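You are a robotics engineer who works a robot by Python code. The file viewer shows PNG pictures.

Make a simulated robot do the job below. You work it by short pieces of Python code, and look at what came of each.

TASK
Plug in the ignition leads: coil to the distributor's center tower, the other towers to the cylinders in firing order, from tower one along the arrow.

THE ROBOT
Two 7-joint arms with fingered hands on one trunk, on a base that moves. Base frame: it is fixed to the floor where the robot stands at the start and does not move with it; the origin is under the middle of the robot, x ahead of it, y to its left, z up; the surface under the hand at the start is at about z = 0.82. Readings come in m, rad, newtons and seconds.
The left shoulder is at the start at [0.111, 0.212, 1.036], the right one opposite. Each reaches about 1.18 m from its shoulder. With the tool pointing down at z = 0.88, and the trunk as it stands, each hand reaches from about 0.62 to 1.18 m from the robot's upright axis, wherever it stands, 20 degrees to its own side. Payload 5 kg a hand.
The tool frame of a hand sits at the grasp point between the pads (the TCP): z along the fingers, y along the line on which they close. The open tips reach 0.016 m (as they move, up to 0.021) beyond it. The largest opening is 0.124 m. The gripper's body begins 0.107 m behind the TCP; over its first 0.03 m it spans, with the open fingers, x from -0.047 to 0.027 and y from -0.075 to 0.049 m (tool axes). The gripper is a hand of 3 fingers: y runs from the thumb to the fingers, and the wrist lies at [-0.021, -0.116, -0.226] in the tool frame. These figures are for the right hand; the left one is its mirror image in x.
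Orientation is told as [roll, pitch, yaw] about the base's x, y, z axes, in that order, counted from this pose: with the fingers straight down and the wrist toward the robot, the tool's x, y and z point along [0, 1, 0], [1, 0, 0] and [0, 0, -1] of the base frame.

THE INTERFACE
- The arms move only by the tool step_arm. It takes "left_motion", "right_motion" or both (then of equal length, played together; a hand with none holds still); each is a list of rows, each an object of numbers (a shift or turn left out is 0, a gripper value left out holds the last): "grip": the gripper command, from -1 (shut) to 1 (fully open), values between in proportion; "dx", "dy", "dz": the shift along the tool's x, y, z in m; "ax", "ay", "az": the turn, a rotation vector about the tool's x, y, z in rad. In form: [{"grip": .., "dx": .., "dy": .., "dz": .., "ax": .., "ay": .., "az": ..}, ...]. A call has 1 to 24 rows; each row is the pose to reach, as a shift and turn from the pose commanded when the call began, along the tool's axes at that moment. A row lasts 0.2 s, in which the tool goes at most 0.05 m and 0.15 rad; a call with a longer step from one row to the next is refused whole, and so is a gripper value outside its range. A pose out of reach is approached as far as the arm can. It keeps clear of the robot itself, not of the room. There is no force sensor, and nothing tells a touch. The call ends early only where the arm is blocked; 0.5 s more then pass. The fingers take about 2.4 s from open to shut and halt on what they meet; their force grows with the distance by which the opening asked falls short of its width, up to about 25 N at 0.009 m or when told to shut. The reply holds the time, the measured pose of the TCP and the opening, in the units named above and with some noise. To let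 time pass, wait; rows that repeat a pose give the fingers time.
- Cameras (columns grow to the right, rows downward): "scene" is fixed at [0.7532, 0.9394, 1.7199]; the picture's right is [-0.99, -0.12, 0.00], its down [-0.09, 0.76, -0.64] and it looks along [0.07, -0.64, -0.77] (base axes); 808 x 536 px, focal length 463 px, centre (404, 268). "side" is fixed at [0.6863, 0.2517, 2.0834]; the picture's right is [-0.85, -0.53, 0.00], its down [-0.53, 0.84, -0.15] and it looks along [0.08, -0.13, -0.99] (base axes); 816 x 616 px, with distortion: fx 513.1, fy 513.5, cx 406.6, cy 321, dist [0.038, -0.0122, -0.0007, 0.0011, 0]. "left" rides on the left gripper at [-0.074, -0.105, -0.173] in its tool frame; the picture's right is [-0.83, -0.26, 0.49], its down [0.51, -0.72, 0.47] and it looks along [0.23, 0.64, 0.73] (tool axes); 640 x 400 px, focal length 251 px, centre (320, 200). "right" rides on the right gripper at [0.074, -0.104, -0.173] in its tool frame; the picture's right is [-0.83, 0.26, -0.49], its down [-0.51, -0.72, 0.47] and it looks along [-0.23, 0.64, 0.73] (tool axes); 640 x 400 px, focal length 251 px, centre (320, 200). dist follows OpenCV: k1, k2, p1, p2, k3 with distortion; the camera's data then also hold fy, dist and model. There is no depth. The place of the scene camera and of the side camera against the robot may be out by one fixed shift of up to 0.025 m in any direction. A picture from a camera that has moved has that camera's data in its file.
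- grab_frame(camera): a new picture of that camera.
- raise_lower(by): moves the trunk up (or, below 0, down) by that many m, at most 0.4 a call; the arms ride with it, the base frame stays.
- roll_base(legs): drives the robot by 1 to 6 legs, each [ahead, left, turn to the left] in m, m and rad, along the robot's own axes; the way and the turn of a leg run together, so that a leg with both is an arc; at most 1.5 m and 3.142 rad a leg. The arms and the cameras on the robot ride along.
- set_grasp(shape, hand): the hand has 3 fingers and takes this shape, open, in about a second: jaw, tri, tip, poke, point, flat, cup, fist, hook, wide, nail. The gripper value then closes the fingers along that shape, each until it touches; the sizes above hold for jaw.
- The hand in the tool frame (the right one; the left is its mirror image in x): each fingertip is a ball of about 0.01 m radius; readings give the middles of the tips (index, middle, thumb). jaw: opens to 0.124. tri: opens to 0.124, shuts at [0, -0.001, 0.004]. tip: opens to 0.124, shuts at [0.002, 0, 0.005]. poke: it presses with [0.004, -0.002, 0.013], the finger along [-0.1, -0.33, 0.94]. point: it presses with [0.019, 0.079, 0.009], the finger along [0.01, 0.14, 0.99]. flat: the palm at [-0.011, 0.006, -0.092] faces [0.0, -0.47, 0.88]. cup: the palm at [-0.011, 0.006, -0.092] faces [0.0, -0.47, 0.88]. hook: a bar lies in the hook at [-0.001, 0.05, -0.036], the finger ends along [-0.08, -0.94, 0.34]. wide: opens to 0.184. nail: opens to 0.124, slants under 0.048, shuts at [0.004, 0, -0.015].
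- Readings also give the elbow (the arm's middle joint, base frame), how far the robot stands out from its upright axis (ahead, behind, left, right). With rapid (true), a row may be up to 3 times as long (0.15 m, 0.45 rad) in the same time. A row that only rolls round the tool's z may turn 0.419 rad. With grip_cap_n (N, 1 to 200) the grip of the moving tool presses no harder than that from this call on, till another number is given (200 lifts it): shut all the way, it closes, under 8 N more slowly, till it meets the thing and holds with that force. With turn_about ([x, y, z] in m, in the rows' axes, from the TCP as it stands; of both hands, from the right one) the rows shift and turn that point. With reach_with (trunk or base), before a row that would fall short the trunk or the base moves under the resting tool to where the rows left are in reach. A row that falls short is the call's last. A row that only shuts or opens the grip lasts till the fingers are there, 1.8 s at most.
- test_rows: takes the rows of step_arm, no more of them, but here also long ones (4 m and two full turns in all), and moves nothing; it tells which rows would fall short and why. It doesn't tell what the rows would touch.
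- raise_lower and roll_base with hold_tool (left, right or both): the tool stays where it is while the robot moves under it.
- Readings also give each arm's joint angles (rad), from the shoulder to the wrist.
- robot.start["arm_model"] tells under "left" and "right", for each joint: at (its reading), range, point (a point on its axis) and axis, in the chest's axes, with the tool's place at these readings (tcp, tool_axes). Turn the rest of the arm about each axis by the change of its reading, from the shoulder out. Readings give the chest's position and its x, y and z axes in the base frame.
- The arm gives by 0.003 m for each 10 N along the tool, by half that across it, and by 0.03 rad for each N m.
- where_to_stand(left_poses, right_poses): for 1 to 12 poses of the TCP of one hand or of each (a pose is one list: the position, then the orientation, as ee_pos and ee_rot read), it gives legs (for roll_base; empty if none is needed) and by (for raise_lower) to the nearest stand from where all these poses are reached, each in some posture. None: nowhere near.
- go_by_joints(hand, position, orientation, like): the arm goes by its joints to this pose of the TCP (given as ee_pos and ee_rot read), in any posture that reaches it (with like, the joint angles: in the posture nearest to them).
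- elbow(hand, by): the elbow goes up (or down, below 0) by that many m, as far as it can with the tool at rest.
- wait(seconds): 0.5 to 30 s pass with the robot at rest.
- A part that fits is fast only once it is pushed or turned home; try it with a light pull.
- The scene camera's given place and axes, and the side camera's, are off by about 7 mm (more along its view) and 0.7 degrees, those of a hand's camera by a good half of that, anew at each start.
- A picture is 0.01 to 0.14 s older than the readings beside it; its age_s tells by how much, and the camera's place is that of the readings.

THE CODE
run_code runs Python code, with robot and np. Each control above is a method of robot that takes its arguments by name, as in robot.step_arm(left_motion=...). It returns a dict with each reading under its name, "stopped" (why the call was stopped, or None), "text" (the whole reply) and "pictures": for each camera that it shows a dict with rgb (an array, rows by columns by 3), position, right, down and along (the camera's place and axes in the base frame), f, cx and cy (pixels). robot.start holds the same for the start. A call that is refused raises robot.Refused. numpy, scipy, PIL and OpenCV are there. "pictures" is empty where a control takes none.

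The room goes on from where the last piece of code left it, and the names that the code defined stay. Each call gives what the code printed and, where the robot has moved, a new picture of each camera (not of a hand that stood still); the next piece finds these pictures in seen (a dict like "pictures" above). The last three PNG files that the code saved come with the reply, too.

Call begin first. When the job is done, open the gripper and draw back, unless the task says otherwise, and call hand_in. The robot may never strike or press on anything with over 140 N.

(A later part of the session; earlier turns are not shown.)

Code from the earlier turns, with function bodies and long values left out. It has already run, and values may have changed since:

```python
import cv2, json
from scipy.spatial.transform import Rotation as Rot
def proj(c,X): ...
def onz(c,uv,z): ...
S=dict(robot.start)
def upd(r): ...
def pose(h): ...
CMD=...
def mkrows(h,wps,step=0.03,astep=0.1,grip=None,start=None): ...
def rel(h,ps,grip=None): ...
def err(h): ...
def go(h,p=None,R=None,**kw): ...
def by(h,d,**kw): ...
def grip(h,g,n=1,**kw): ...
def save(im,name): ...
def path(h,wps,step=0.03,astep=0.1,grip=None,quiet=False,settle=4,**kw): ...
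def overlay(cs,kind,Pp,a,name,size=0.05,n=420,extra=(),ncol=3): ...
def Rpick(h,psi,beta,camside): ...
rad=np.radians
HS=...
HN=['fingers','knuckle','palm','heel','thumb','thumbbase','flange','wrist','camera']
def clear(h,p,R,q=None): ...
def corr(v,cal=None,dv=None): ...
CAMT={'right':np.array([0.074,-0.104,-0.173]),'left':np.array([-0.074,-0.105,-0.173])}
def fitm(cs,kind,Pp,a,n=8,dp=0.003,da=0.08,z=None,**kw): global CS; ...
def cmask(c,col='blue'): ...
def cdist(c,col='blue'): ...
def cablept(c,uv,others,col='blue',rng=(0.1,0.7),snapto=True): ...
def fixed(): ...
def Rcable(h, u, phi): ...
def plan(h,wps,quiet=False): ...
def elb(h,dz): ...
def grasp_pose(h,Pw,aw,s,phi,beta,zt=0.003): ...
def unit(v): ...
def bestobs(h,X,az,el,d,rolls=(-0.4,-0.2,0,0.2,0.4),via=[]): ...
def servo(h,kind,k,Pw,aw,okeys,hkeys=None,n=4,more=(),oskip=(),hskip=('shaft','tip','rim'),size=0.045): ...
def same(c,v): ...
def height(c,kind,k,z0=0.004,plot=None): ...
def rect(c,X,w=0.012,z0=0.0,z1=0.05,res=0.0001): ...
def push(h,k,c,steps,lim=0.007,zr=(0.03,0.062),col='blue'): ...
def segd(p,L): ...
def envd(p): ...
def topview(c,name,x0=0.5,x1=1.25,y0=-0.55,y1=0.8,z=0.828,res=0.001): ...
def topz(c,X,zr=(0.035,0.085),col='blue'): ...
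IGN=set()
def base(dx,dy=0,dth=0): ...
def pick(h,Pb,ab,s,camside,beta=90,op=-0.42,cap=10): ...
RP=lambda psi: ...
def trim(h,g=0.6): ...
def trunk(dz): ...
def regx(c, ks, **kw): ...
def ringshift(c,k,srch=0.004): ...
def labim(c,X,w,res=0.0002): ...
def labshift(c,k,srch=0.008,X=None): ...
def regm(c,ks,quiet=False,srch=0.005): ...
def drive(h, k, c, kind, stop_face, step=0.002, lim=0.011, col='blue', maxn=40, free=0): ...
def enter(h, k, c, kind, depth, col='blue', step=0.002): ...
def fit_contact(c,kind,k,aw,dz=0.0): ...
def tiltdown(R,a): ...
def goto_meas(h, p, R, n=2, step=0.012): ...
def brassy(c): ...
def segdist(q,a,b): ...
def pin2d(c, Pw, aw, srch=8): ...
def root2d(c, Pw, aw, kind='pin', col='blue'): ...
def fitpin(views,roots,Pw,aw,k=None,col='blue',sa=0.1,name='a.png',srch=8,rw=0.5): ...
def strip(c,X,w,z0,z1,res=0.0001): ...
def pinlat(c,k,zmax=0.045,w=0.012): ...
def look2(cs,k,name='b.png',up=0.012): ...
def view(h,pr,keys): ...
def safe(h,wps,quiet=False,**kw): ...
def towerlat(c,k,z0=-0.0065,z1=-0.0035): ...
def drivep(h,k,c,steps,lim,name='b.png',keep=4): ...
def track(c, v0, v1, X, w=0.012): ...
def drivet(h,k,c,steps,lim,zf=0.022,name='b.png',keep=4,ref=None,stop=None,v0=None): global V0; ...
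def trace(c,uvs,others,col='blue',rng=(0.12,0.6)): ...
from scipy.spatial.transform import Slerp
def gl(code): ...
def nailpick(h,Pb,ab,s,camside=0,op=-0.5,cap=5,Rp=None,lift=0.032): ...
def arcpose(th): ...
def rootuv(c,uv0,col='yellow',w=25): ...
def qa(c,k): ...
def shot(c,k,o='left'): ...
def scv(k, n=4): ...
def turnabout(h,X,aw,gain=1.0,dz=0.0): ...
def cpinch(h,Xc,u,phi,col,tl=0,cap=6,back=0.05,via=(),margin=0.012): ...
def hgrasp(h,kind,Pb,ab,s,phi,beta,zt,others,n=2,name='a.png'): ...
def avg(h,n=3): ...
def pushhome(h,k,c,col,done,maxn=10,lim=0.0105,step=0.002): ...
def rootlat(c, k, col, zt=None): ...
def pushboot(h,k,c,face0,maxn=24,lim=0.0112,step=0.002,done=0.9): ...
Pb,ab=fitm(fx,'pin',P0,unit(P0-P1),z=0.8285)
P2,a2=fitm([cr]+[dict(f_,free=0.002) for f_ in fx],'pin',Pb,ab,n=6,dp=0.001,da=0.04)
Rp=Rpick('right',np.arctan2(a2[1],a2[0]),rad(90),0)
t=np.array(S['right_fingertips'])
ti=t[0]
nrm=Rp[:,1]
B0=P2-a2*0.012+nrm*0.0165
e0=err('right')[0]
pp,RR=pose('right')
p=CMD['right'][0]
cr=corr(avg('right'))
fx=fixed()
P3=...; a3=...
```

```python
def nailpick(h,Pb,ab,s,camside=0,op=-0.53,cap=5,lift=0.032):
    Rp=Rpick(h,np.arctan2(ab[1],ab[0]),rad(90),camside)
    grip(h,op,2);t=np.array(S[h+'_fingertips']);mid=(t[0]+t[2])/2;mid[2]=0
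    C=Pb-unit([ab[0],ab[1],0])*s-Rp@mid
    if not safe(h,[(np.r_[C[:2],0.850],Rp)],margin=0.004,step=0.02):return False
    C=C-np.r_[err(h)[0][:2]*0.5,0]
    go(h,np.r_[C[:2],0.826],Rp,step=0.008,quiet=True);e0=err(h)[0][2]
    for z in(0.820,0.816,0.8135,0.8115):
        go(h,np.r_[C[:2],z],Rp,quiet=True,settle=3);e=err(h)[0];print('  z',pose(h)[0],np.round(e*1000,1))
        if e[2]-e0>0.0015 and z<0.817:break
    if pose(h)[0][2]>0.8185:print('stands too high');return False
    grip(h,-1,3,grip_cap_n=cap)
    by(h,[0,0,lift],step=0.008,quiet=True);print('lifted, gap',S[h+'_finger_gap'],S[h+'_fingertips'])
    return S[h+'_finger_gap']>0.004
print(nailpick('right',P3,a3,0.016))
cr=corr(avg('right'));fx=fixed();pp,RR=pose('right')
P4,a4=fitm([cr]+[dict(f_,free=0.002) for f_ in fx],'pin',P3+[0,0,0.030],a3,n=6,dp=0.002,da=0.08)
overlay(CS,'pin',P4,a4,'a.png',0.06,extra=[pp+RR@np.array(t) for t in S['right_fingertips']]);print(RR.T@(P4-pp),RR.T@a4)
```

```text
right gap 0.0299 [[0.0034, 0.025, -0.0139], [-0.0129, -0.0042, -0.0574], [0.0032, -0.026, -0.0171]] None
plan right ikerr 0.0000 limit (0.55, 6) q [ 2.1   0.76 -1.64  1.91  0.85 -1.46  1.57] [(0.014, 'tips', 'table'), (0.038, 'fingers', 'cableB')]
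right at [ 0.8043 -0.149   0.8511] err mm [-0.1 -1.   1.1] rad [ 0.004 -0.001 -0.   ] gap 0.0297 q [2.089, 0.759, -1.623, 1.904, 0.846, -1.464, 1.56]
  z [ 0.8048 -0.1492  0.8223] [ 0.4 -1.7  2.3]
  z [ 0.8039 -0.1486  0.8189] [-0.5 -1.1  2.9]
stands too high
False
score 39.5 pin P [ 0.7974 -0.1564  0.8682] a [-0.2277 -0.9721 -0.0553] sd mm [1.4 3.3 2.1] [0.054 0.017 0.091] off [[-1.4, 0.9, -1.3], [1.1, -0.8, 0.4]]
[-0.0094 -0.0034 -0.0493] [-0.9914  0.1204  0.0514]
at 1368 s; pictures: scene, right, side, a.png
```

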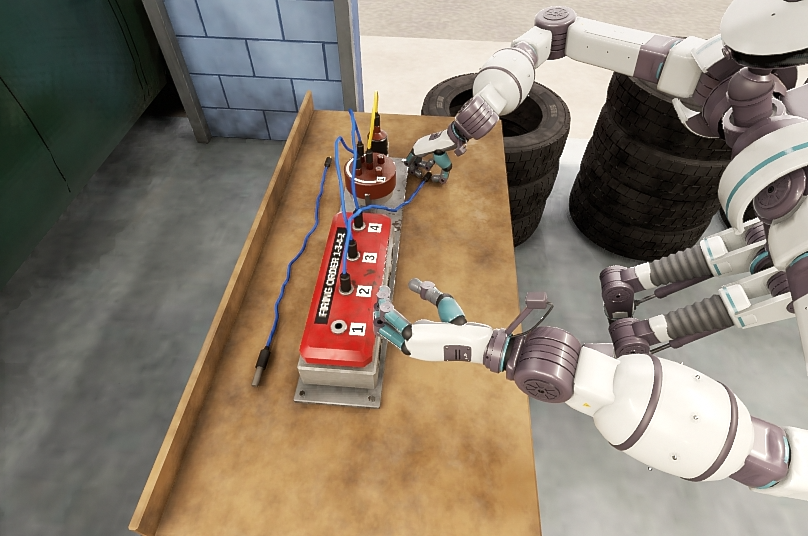

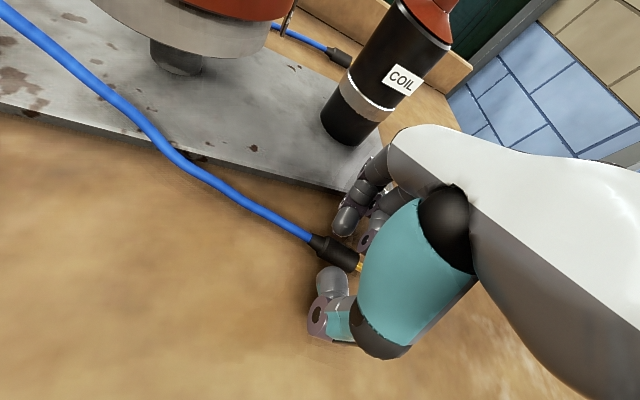

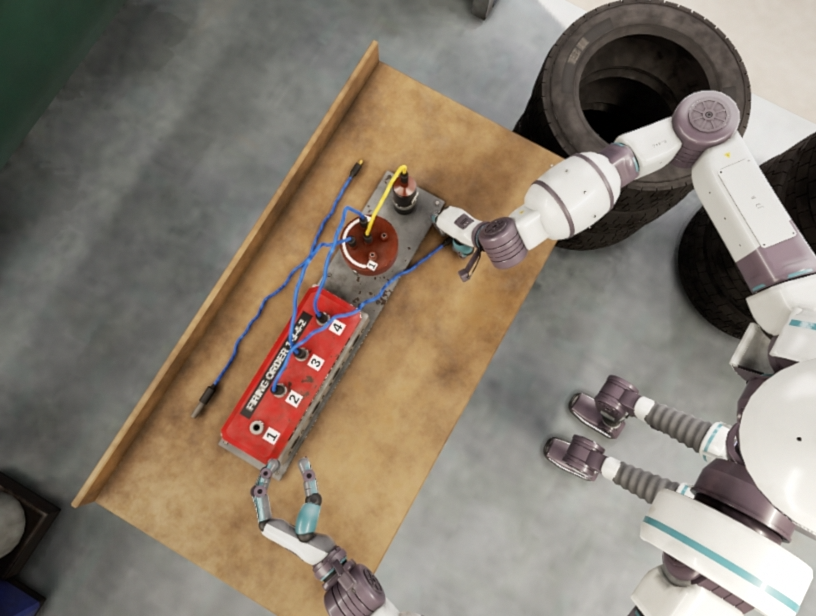

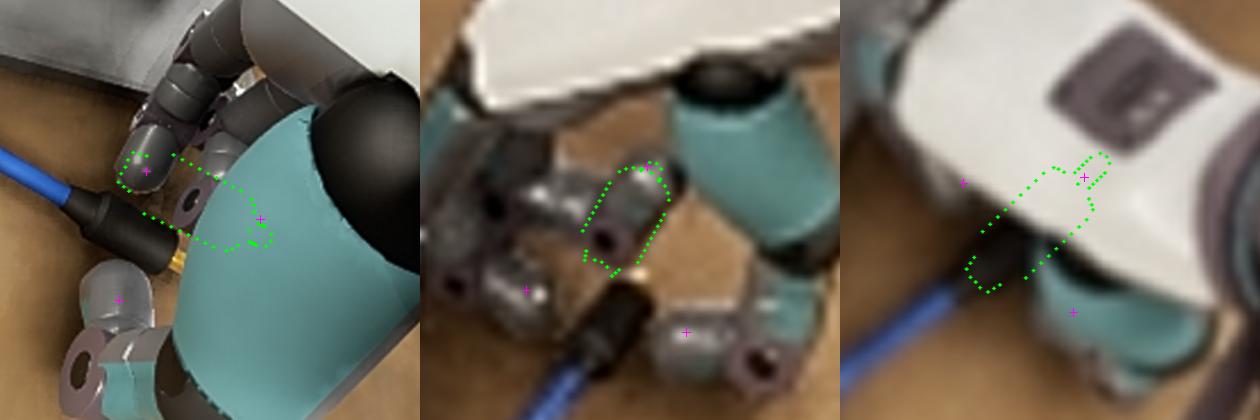

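```python
p=CMD['right'][0].copy()
for z in(0.8135,0.8115):
    go('right',np.r_[p[:2],z],quiet=True,settle=3);e=err('right')[0];print('  z',pose('right')[0],np.round(e*1000,1))
    if e[2]>0.0042:break
if pose('right')[0][2]<0.818:
    grip('right',-1,3,grip_cap_n=5)
    by('right',[0,0,0.032],step=0.008,quiet=True);print('lifted, gap',S['right_finger_gap'],S['right_fingertips'])
    cr=corr(avg('right'));fx=fixed();pp,RR=pose('right')
    P4,a4=fitm([cr]+[dict(f_,free=0.002) for f_ in fx],'pin',P3+[0,0,0.030],a3,n=6,dp=0.002,da=0.08)
    overlay(CS,'pin',P4,a4,'a.png',0.06,extra=[pp+RR@np.array(t) for t in S['right_fingertips']]);print(RR.T@(P4-pp),RR.T@a4)
```

```text
z [ 0.8057 -0.1483  0.8163] [ 1.3 -0.8  2.8]
  z [ 0.8062 -0.1484  0.8147] [ 1.8 -0.9  3.2]
right gap 0.0136 [[0.0058, 0.0151, -0.0154], [-0.0138, -0.0051, -0.0642], [0.0024, -0.0182, -0.0165]] None
lifted, gap 0.0131 [[0.0052, 0.0152, -0.0152], [-0.0127, -0.004, -0.0689], [0.0024, -0.0182, -0.0165]]
score 81.5 pin P [ 0.8002 -0.1574  0.8614] a [-0.2896 -0.9571  0.0126] sd mm [0.6 1.1 1.2] [0.018 0.011 0.032] off [[-1.3, -1.0, 1.3], [-0.8, -1.7, 0.6]]
[-0.0122 -0.0007 -0.0155] [-0.9982  0.0571 -0.0166]
at 1373 s; pictures: scene, right, side, a.png
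```

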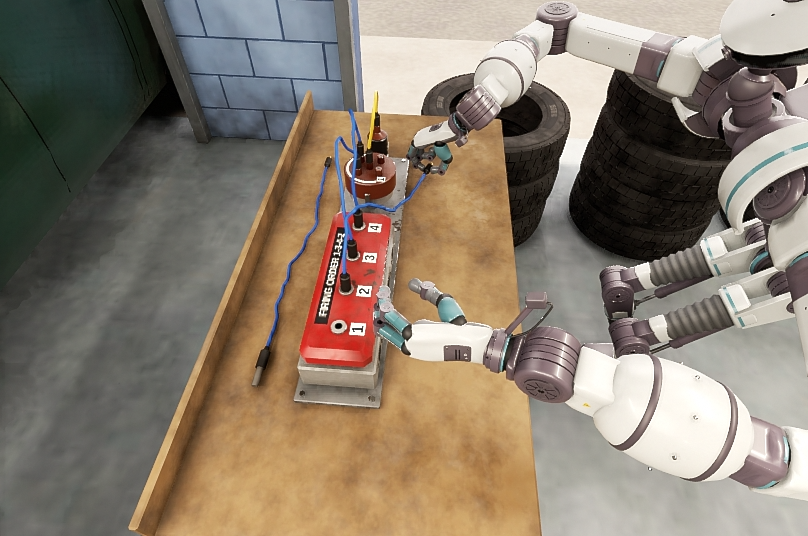

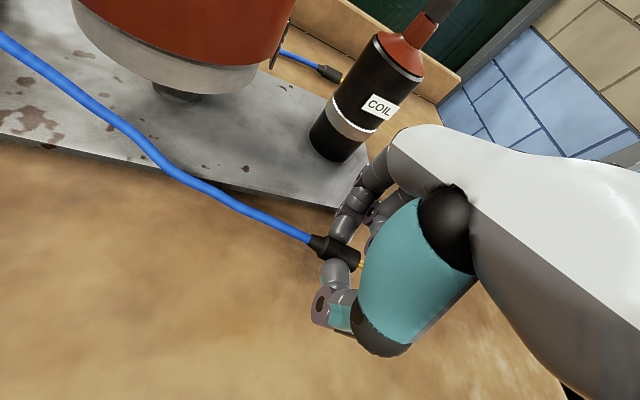

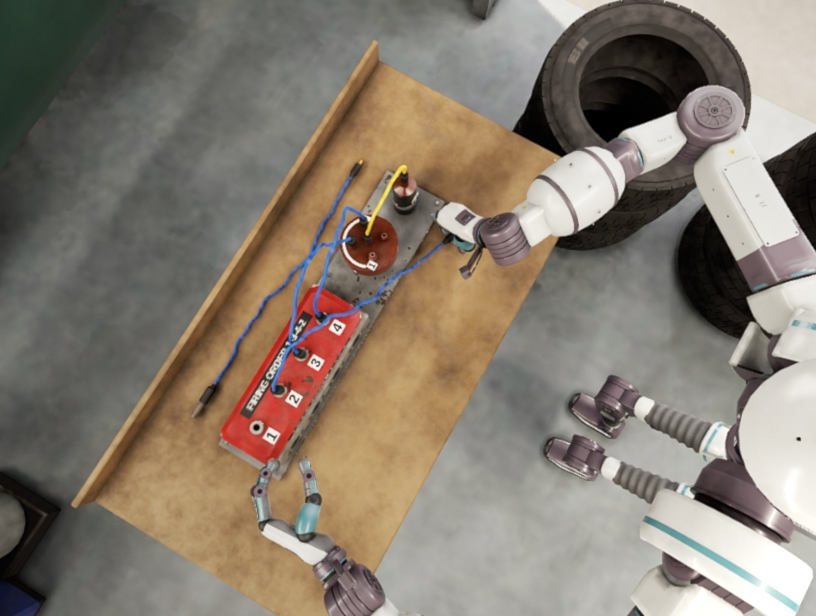

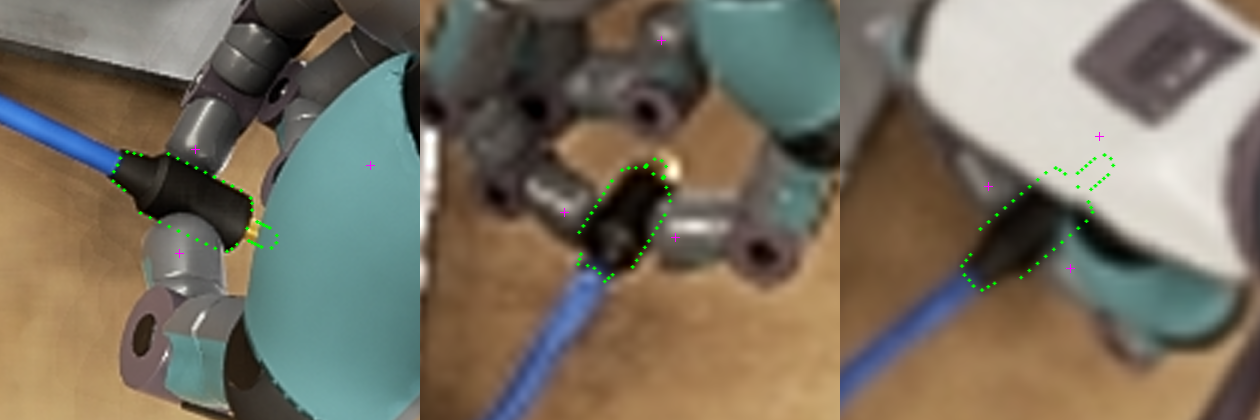

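```python
grip('right',-1,2,grip_cap_n=8)
p,R=CMD['right'];IGN.add('B') if isinstance(IGN,set) else IGN.append('B')
print(safe('right',[(np.array([0.785,-0.15,0.89]),R),(np.array([0.768,-0.168,0.975]),R)],step=0.01,margin=0.004))
cr=corr(avg('right'));fx=fixed();pp,RR=pose('right')
P4,a4=fitm([cr]+[dict(f_,free=0.002) for f_ in fx],'pin',pp+RR@np.array([-0.0122,-0.0007,-0.0155]),a4,n=6,dp=0.002,da=0.1)
overlay(CS,'pin',P4,a4,'a.png',0.06,extra=[pp+RR@np.array(t) for t in S['right_fingertips']]);print(RR.T@(P4-pp),RR.T@a4)
```

```text
right gap 0.0126 [[0.0062, 0.0142, -0.0154], [-0.0128, -0.0037, -0.07], [0.0024, -0.0182, -0.0165]] None
plan right ikerr 0.0000 limit (0.41, 6) q [ 2.24  0.83 -1.54  2.01  1.02 -1.6   1.5 ] [(0.031, 'tips', 'table'), (0.056, 'fingers', 'table')]
right at [ 0.7695 -0.1699  0.9772] err mm [ 1.5 -1.9  2.2] rad [ 0.004 -0.001 -0.   ] gap 0.0122 q [2.271, 0.838, -1.552, 2.011, 1.035, -1.59, 1.501]
True
score 81.2 pin P [ 0.7645 -0.1805  0.9921] a [-0.2795 -0.9595  0.0363] sd mm [0.5 1.1 1.2] [0.022 0.012 0.04 ] off [[-0.8, -0.6, 1.0], [-0.1, -0.9, 0.5]]
[-0.0116 -0.001  -0.0149] [-0.9969  0.0675 -0.0403]
at 1379 s; pictures: scene, right, side, a.png
```

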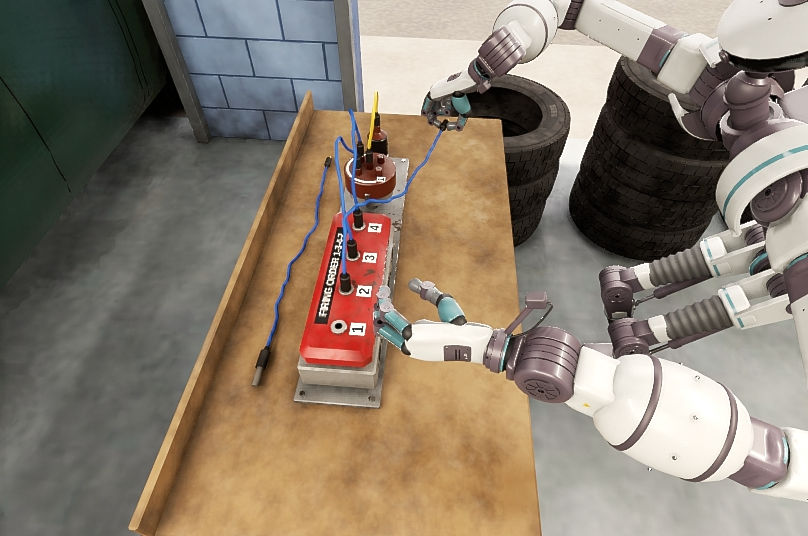

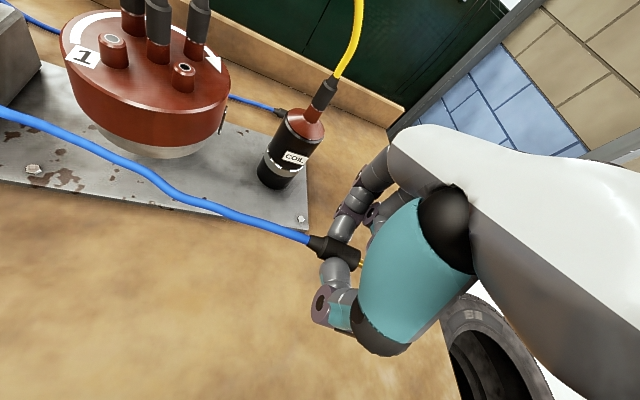

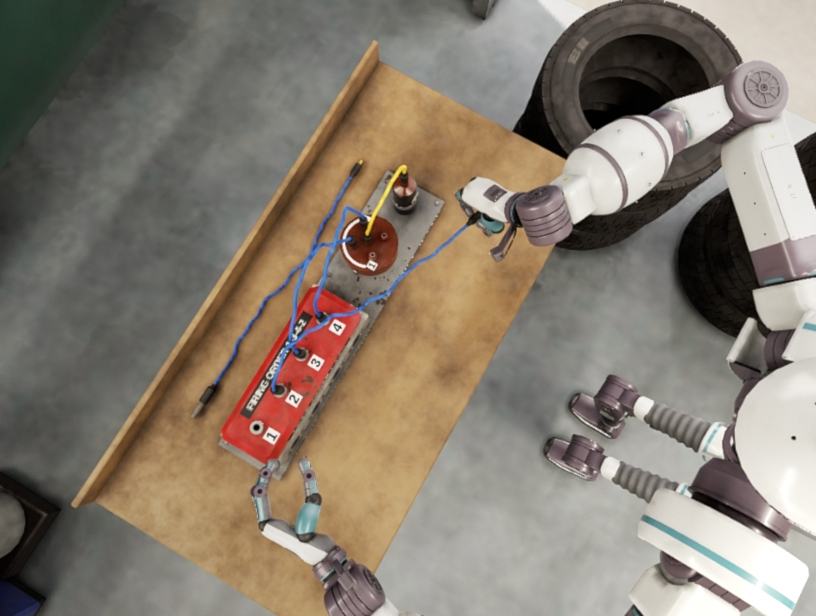

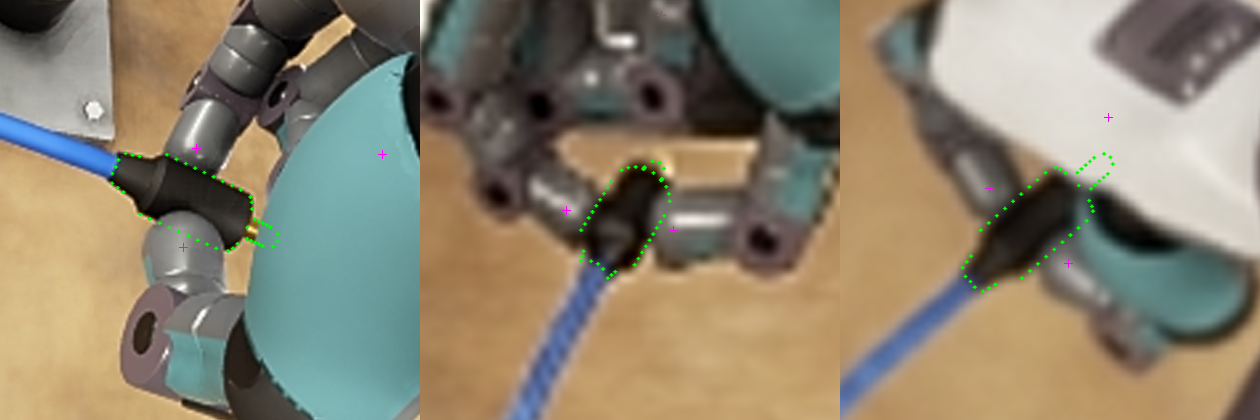

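```python
LB=trace(cr,[(290,234),(255,223),(215,208),(180,198),(145,173),(100,156),(50,130)],fx,rng=(0.15,0.5))
root=P4-a4*0.04;print(root,np.round(np.linalg.norm(LB-root,axis=1),3))
u=unit(LB[3]-LB[1]);Xc=LB[2];print(u)
def Rcab2(h,u,pitch):
    # tool x along u (toward +y); z pitched from straight down toward the front by pitch
    x=unit(u);d=np.array([0,0,-1.]);d=unit(d-(d@x)*x);f=np.cross(d,x);f=f if f[0]>0 else -f
    z=d*np.cos(pitch)+f*np.sin(pitch);return np.c_[x,np.cross(z,x),z]
for pi_ in(0,20,35,50):
    R=Rcab2('left',u,rad(pi_));p=Xc-R[:,2]*0.003
    wps=[(np.array([0.72,0.25,1.08]),Slerp([0,1],Rot.from_matrix([CMD['left'][1],R]))(0.7).as_matrix()),(p-R[:,2]*0.07,R),(p,R)]
    print(pi_,end=' ');plan('left',wps)
    print('   ',robot.test_rows(left_motion=rel('left',mkrows('left',wps,0.1,0.3)))['text'][:300])
    print('   cams',np.round(p+R@CAMT['left'],3),np.round(pp+RR@CAMT['right'],3),'wrists',np.round(p+R@np.array([0.021,-0.116,-0.226]),3),np.round(pp+RR@np.array([-0.021,-0.116,-0.226]),3))
```

```text
(290, 234) [ 0.7782 -0.1288  0.9904] -3.0
(255, 223) [ 0.787  -0.1054  0.9811] -2.6
(215, 208) [ 0.7999 -0.0787  0.9664] -3.1
(180, 198) [ 0.8052 -0.0548  0.9622] -4.2
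(145, 173) [ 0.8281 -0.0266  0.9478] -1.9
(100, 156) [0.8364 0.0028 0.9478] -4.1
(50, 130) [0.8424 0.0324 0.9516] -5.2
[ 0.7757 -0.1421  0.9906] [0.014 0.04  0.072 0.096 0.134 0.163 0.191]
[ 0.3205  0.8876 -0.3309]
0 plan left ikerr 0.0000 limit (0.46, 4) q [ 1.76  0.46 -0.95  1.77  1.03 -1.37  0.86] [(0.037, 'knuckle', 'cableY'), (0.047, 'fingers', 'cap')]
    every row is in reach
left fingertips at the last pose, as now bent (base frame): [[0.819, -0.098, 0.971], [0.828, -0.077, 0.963], [0.772, -0.068, 0.968]]
   cams [ 0.697 -0.054  1.157] [ 0.697 -0.065  1.15 ] wrists [0.723 0.051 1.176] [ 0.653 -0.151  1.203]
20 plan left ikerr 0.0000 limit (0.31, 4) q [ 1.61  0.51 -0.92  1.98  0.63 -1.22  1.02] [(0.041, 'forearm', 'table'), (0.058, 'fingers', 'cap')]
    every row is in reach
left fingertips at the last pose, as now bent (base frame): [[0.819, -0.095, 0.979], [0.828, -0.074, 0.971], [0.773, -0.072, 0.959]]
   cams [ 0.641 -0.05   1.113] [ 0.697 -0.065  1.15 ] wrists [0.65  0.058 1.125] [ 0.653 -0.151  1.203]
35 plan left ikerr 0.0000 limit (0.21, 4) q [ 1.45  0.5  -0.87  2.08  0.26 -1.11  1.11] [(0.026, 'forearm', 'table'), (0.067, 'fingers', 'cap')]
    every row is in reach
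left fingertips at the last pose, as now bent (base frame): [[0.817, -0.092, 0.985], [0.826, -0.071, 0.978], [0.775, -0.075, 0.953]]
   cams [ 0.61  -0.055  1.07 ] [ 0.697 -0.065  1.15 ] wrists [0.607 0.055 1.074] [ 0.653 -0.151  1.203]
50 plan left ikerr 0.0000 limit (0.13, 4) q [ 1.24  0.42 -0.79  2.12 -0.13 -0.97  1.14] [(0.021, 'forearm', 'table'), (0.076, 'fingers', 'cap')]
    every row is in reach
left fingertips at the last pose, as now bent (base frame): [[0.814, -0.089, 0.99], [0.823, -0.067, 0.983], [0.779, -0.078, 0.948]]
   cams [ 0.59  -0.065  1.022] [ 0.697 -0.065  1.15 ] wrists [0.578 0.043 1.015] [ 0.653 -0.151  1.203]
at 1382 s; pictures: scene, side
```

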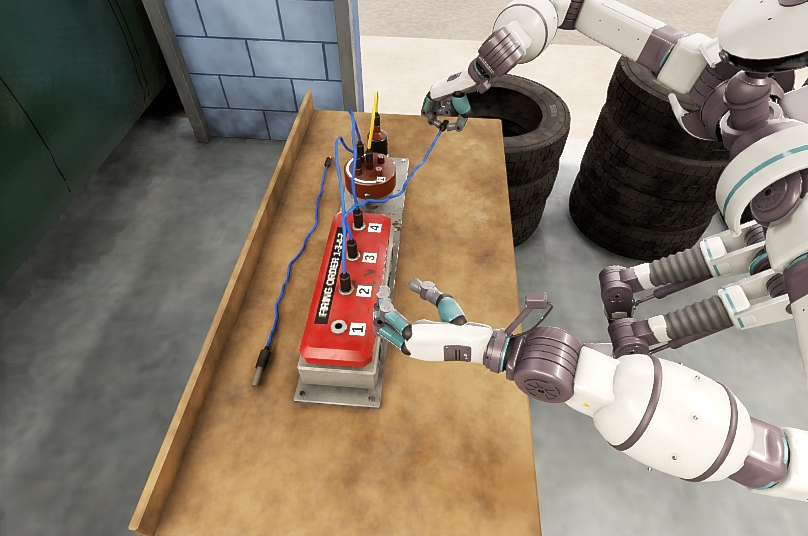

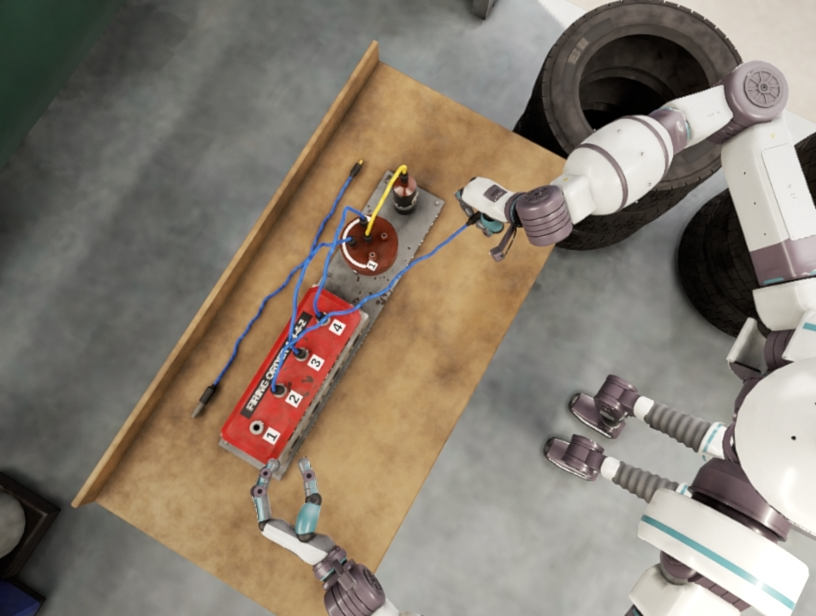

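```python
def spheres(h,p,R):
    sx=1 if h=='right' else -1
    L=[(p+R@np.array([sx*s[0],s[1],s[2]]),s[3],n) for s,n in zip(HS,HN)]
    L+=[(p,0.018,'tips'),(p+R@CAMT[h],0.028,'cam'),(p+R@np.array([sx*0.045,-0.11,-0.2]),0.02,'bracket'),(p+R@np.array([-sx*0.021,-0.116,-0.226]),0.06,'wrist')]
    return L
def mutual(h,wps):
    o='right' if h=='left' else 'left';B=spheres(o,*pose(o));best=(9,)
    for p,R in mkrows(h,wps,0.02,0.1):
        for c,r,n in spheres(h,p,R):
            for c2,r2,n2 in B:
                d=np.linalg.norm(c-c2)-r-r2
                if d<best[0]:best=(round(float(d),3),n,n2)
    return best
by('right',[0,0,0.04],step=0.01)
cr=corr(avg('right'));fx=fixed()
LB=trace(cr,[(290,234),(255,223),(215,208),(180,198),(145,173),(100,156)],fx,rng=(0.15,0.4))
u=unit(LB[3]-LB[1]);Xc=(LB[1]+2*LB[2]+LB[3])/4;print(u,Xc)
R=Rcab2('left',u,rad(42));p=Xc-R[:,2]*0.003
wps=[(np.array([0.70,0.25,1.12]),Slerp([0,1],Rot.from_matrix([CMD['left'][1],R]))(0.7).as_matrix()),(p-R[:,2]*0.07+[0,0.08,0.0],R),(p-R[:,2]*0.05,R)]
m=mutual('left',wps+[(p,R)]);print(m)
if m[0]>0.015:
    print(safe('left',wps));print(S['left_elbow'],S['left_shape'],S['left_finger_gap'])
```

```text
right at [ 0.7683 -0.1703  1.0175] err mm [ 0.3 -2.3  2.5] rad [ 0.002 -0.001 -0.   ] gap 0.0116 q [2.306, 0.829, -1.508, 1.997, 1.084, -1.634, 1.47]
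(290, 234) [ 0.7781 -0.1288  1.0272] -3.0
(255, 223) [ 0.7864 -0.105   1.0187] -3.7
(215, 208) [ 0.7985 -0.0774  1.0057] -3.1
(180, 198) [ 0.8046 -0.0534  1.0009] -3.1
(145, 173) [ 0.8264 -0.025   0.987 ] -0.6
(100, 156) [0.8392 0.0073 0.9797] -2.4
[ 0.3161  0.8965 -0.3104] [ 0.797  -0.0783  1.0078]
(0.036, 'palm', 'camera')
plan left ikerr 0.0000 limit (0.15, 4) q [ 1.47  0.52 -0.82  2.22  0.2  -1.22  1.13] [(0.029, 'forearm', 'table'), (0.122, 'fingers', 'cableY')]
left at [ 0.7674 -0.0525  1.0461] err mm [-0.2  2.5  0.9] rad [ 0.001 -0.004  0.001] gap 0.0349 q [1.456, 0.525, -0.822, 2.22, 0.188, -1.203, 1.136]
True
[0.4509, 0.4278, 0.8881] tri 0.0349
at 1391 s; pictures: scene, right, left, side
```

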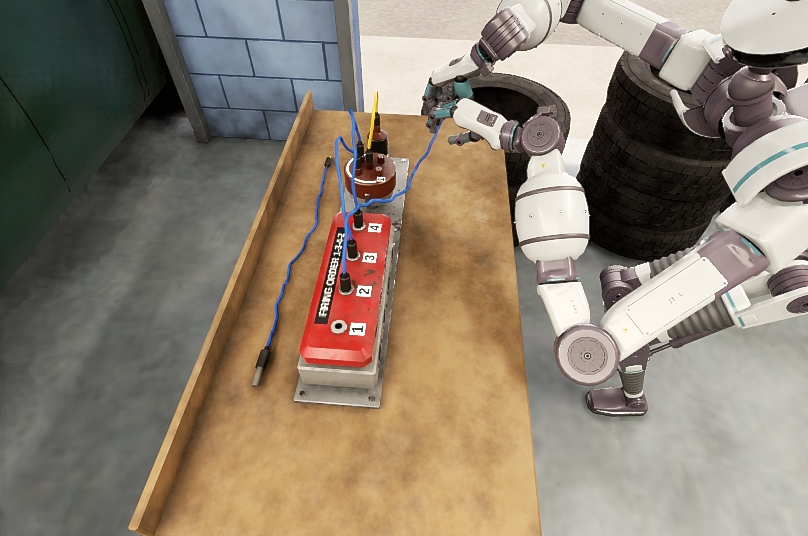

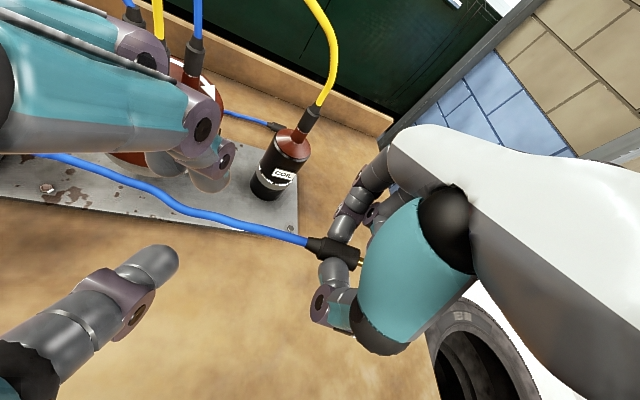

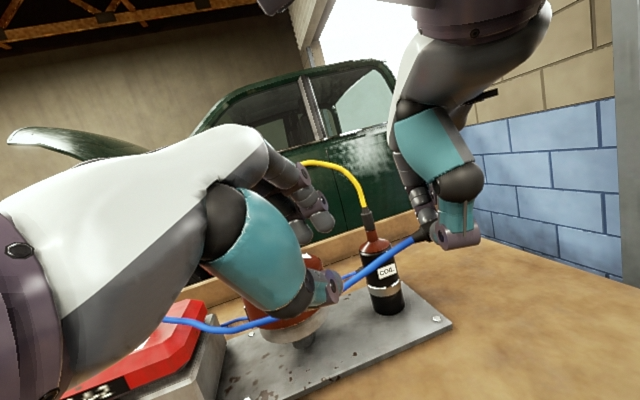

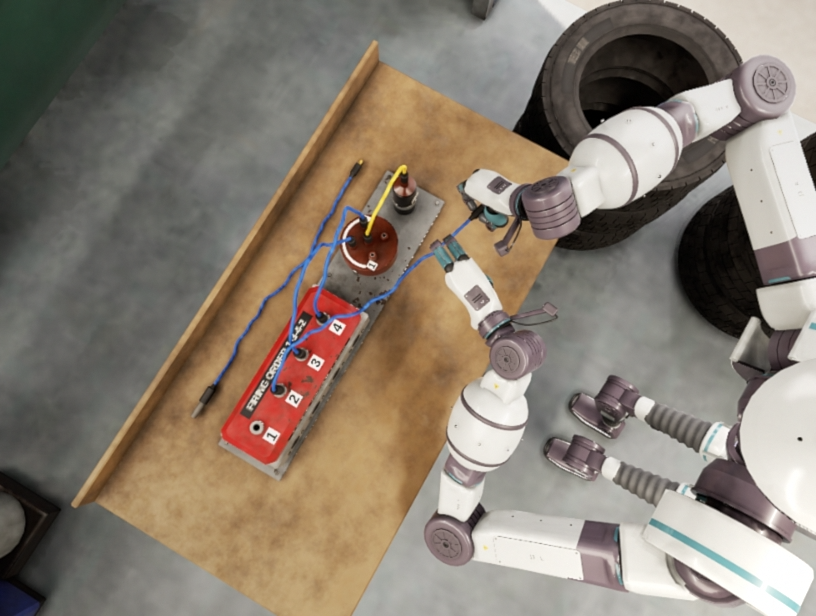

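```python
cl=corr(avg('left'));cr=corr(avg('right'))
pts=np.array([cablept(cr,proj(cr,Xc+u*s),[cl]+fx[:1],'blue',rng=(0.15,0.3))[0] for s in(-0.035,-0.02,-0.01,0,0.012)])
pp,RR=pose('left');print(np.round((pts-pp)@RR,4))
X=pts[2:].mean(0);dlt=X-Xc;dlt-=u*(dlt@u);print(dlt)
if np.linalg.norm(dlt)<0.008:
    p=Xc+0.7*dlt-R[:,2]*0.002-0.6*err('left')[0]
    go('left',p,R,step=0.012)
    cl=corr(avg('left'));cr=corr(avg('right'));pp,RR=pose('left')
    im=cl['rgb'].copy()
    for X_ in[pp+RR@np.array(t) for t in S['left_fingertips']]+[pp+RR@np.array([s,0,0.003]) for s in(-0.05,-0.03,0,0.03)]:cv2.drawMarker(im,tuple(np.round(proj(cl,X_)).astype(int).tolist()),(255,0,255),0,5)
    im2=cr['rgb'].copy()
    for X_ in[pp+RR@np.array(t) for t in S['left_fingertips']]+[pp+RR@np.array([s,0,0.003]) for s in(-0.05,-0.03,0,0.03)]:cv2.drawMarker(im2,tuple(np.round(proj(cr,X_)).astype(int).tolist()),(255,0,255),0,5)
    save(cv2.resize(np.hstack([im[140:340,230:470],im2[110:310,100:340]]),None,fx=3,fy=3,interpolation=cv2.INTER_CUBIC),'a.png')
```

```text
[[-0.0358 -0.0063  0.0626]
 [-0.0189 -0.0089  0.0665]
 [-0.008  -0.0091  0.0663]
 [ 0.0031 -0.0103  0.0697]
 [ 0.0171 -0.0129  0.0732]]
[ 0.0004 -0.0061 -0.0171]
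at 1391 s; pictures: none, as the robot has not moved
```

```python
im=cv2.resize(cl['rgb'],None,fx=3,fy=3,interpolation=cv2.INTER_CUBIC)
for X_ in LB:cv2.drawMarker(im,tuple(np.round((proj(cl,X_)+0.5)*3).astype(int).tolist()),(255,0,255),0,13,2)
for X_ in pts:cv2.drawMarker(im,tuple(np.round((proj(cl,X_)+0.5)*3).astype(int).tolist()),(0,255,0),0,13,2)
save(im[500:1100,450:1550],'a.png')
```

```text
at 1391 s; pictures: a.png
```

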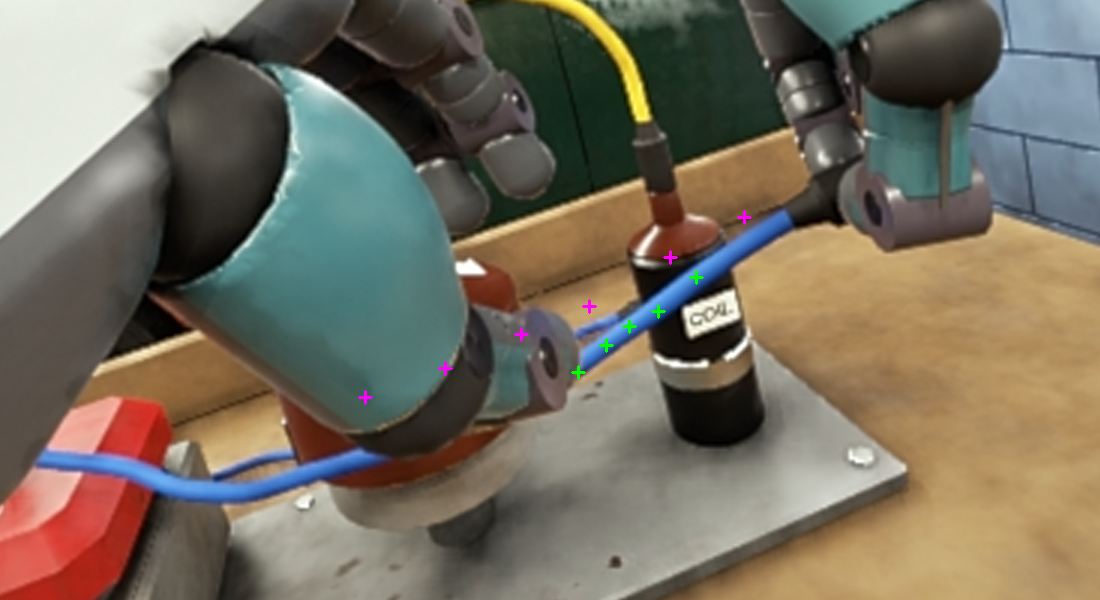

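```python
def cabletool(h,Xc,u,ss=(-0.04,-0.025,-0.012,0,0.012)):
    o='right' if h=='left' else 'left';ch=corr(avg(h,2));co=corr(avg(o,2))
    P=np.array([cablept(co,proj(co,Xc+u*s),[ch],'blue',rng=(np.linalg.norm(Xc-co['position'])-0.03,np.linalg.norm(Xc-co['position'])+0.03))[0] for s in ss])
    pp,RR=pose(h);print(np.round((P-pp)@RR,4));return P,ch,co
def handpic(h,ch,co,name='a.png'):
    pp,RR=pose(h);ims=[]
    for c in(ch,co):
        uv=proj(c,pp);sc=4;w=75
        im=cv2.warpAffine(c['rgb'],np.array([[1/sc,0,uv[0]-w],[0,1/sc,uv[1]-w]]),(2*w*sc,2*w*sc),flags=cv2.INTER_CUBIC|cv2.WARP_INVERSE_MAP)
        for X_ in[pp+RR@np.array(t) for t in S[h+'_fingertips']]+[pp+RR@np.array([s,0,0.003]) for s in(-0.045,-0.03,-0.015,0,0.015,0.03)]:cv2.drawMarker(im,tuple(np.round((proj(c,X_)-uv+w)*sc).astype(int).tolist()),(255,0,255),0,11,2)
        ims.append(im)
    save(np.hstack(ims),name)
u=unit(pts[-1]-pts[0]);Xc=pts[2:4].mean(0);print(u,Xc,np.linalg.norm(Xc-(pose('right')[0]+pose('right')[1]@np.array([0.028,0,-0.015]))))
R=Rcab2('left',u,rad(42));p=Xc-R[:,2]*0.002-0.6*err('left')[0]
wps=[(p-R[:,2]*0.045,R),(p,R)];print(mutual('left',wps))
print(safe('left',wps,step=0.012,margin=0.005))
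P,cl,cr=cabletool('left',Xc,u);handpic('left',cl,cr)
```

```text
[ 0.323   0.7936 -0.5157] [ 0.7971 -0.0841  0.9927] 0.07461987980972772
(0.049, 'palm', 'cam')
plan left ikerr 0.0000 limit (0.38, 4) q [ 1.33  0.47 -0.79  2.1   0.17 -0.98  1.24] [(0.028, 'forearm', 'table'), (0.082, 'fingers', 'cap')]
left at [ 0.7941 -0.0837  0.9967] err mm [-2.2  0.6  3.2] rad [-0.003 -0.001  0.001] gap 0.0349 q [1.332, 0.466, -0.784, 2.101, 0.171, -0.988, 1.244]
True
[[-0.0352 -0.0034  0.0094]
 [-0.0212 -0.0041  0.0063]
 [-0.0085 -0.0047  0.0052]
 [ 0.0042 -0.0046  0.0059]
 [ 0.0146 -0.005   0.005 ]]
at 1393 s; pictures: scene, left, side, a.png
```

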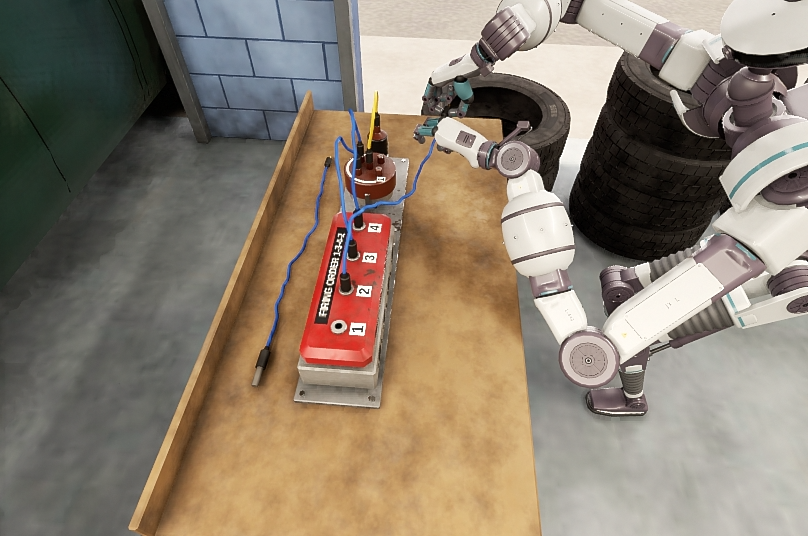

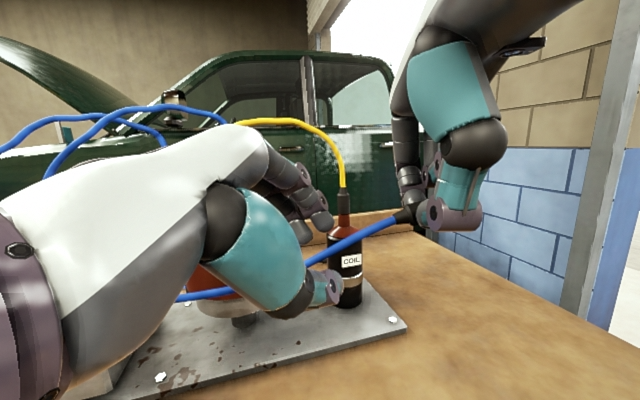

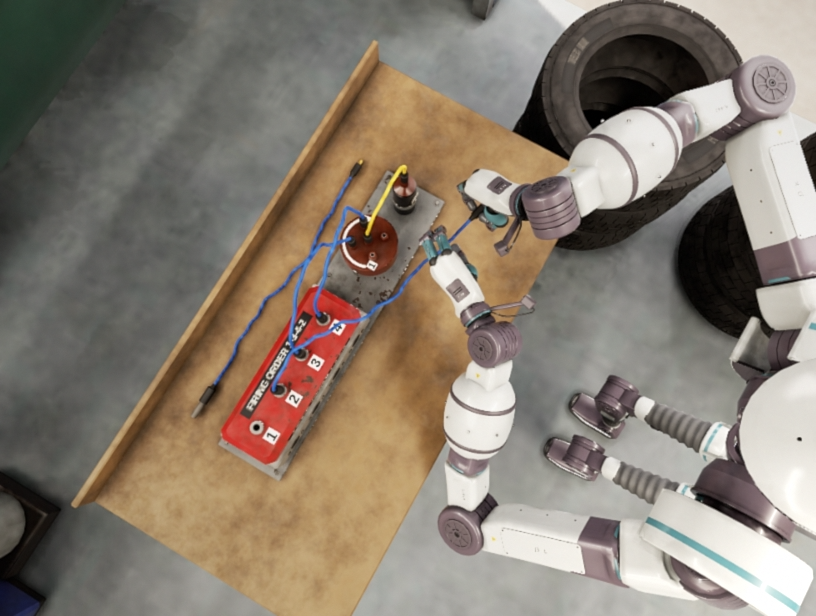

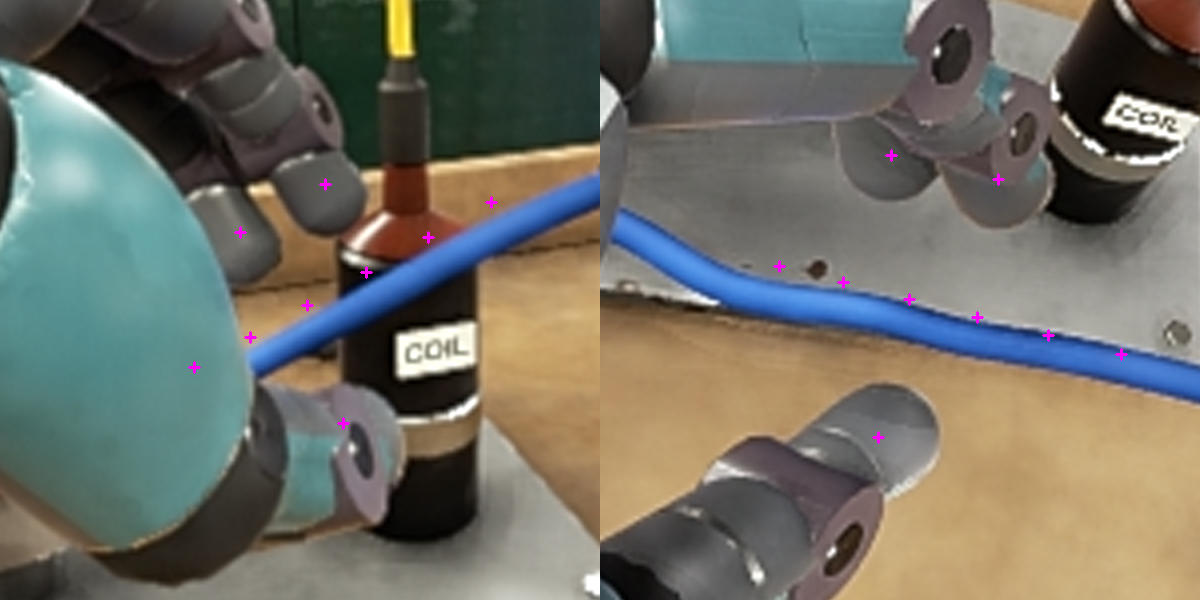

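```python
by('left',R@np.array([0,-0.004,0.0042]),step=0.003,quiet=True)
P,cl,cr=cabletool('left',Xc,u)
grip('left',-1,3,grip_cap_n=6)
P,cl,cr=cabletool('left',Xc,u,ss=(-0.045,-0.035,-0.025));handpic('left',cl,cr)
```

```text
[[-0.0363 -0.0003  0.0028]
 [-0.0219 -0.0012  0.0006]
 [-0.0096 -0.0017 -0.0013]
 [ 0.0031 -0.0017 -0.0006]
 [ 0.0128 -0.0019 -0.0023]]
left gap 0.0 [[-0.0129, 0.0071, 0.0058], [0.0119, 0.0059, 0.0058], [0.0001, -0.0131, 0.0061]] None
[[-0.0404 -0.0029  0.0061]
 [-0.0307 -0.0037  0.0053]
 [-0.0205 -0.0045  0.0038]]
at 1397 s; pictures: scene, left, side, a.png
```

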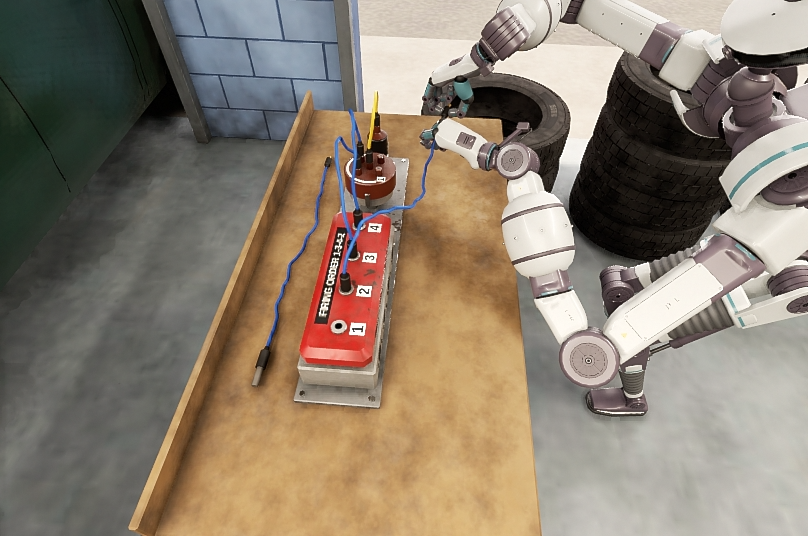

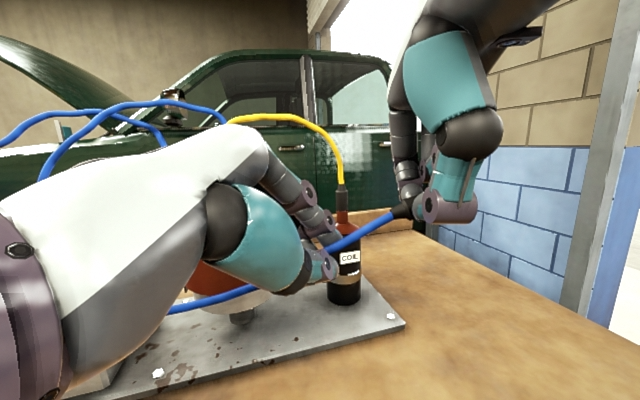

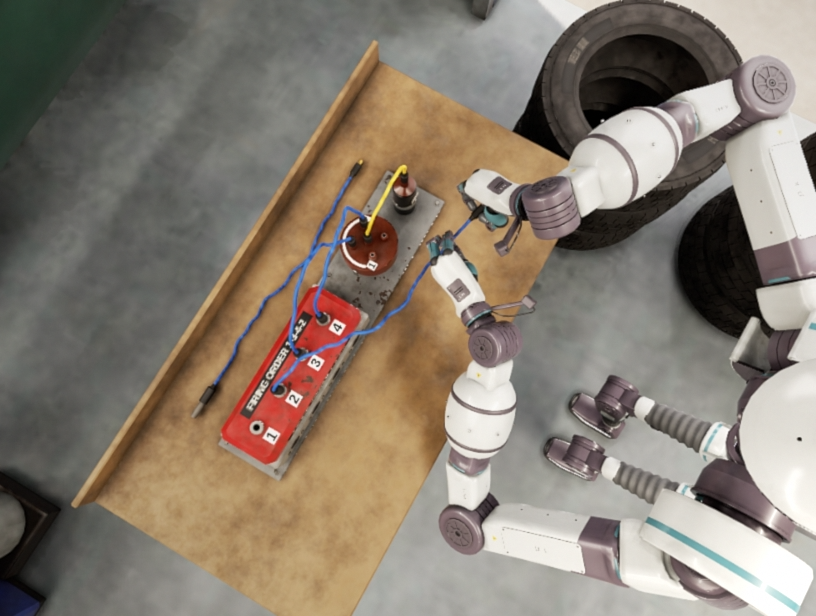

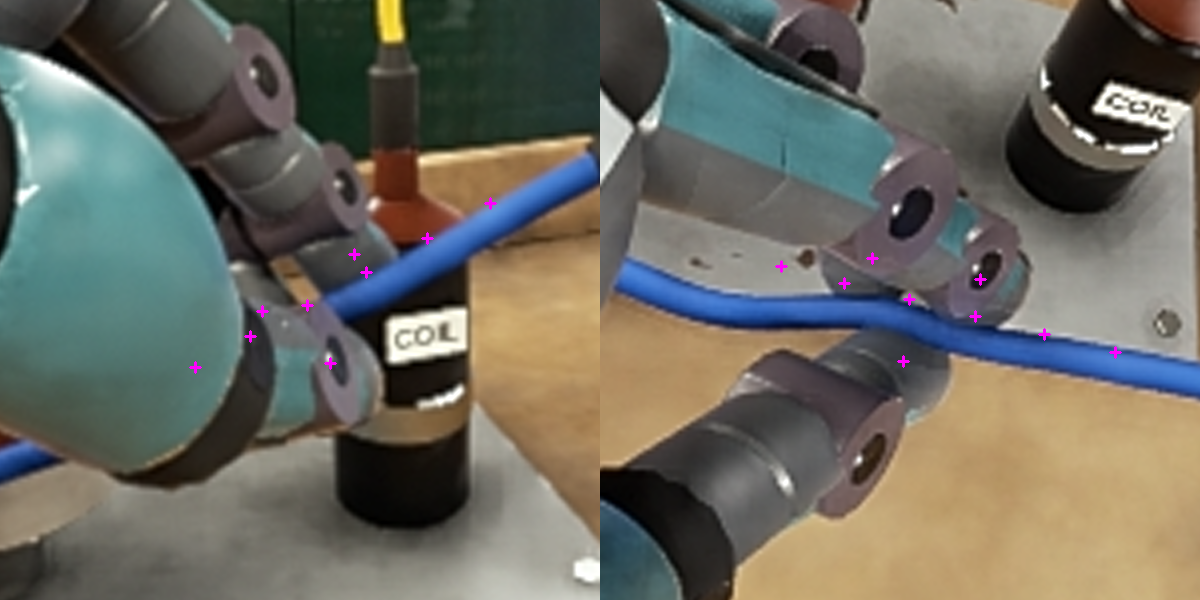

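```python
grip('right',-0.25,2)
by('right',[0,-0.015,0.05],step=0.012,quiet=True)
r=upd(robot.set_grasp(shape='tri',hand='right'));grip('right',-0.4,2)
cl=corr(avg('left'));cr=corr(avg('right'));fx=fixed()
g0=Xc-u*0.075-unit(u+[0,0,0.3])*0.04
P4,a4=fitm([cr,cl]+[dict(f_,free=0.002) for f_ in fx],'pin',g0,-unit(u+[0,0,0.3]),n=14,dp=0.006,da=0.15)
overlay(CS,'pin',P4,a4,'a.png',0.06,ncol=4,n=340)
```

```text
right gap 0.0469 [[0.0026, 0.0332, -0.0141], [-0.0133, -0.0043, -0.0574], [0.0028, -0.0345, -0.0174]] None
right gap 0.0373 [[0.0115, 0.0281, 0.0051], [-0.0118, 0.0281, 0.005], [-0.0002, -0.0289, 0.0031]] None
score 63.6 pin P [ 0.7462 -0.1723  1.03  ] a [-0.3806 -0.9211  0.0818] sd mm [0.3 0.6 0.5] [0.019 0.013 0.027] off [[0.8, -3.0, 4.9], [-0.7, 1.2, -0.4]]
at 1404 s; pictures: scene, right, side, a.png
```

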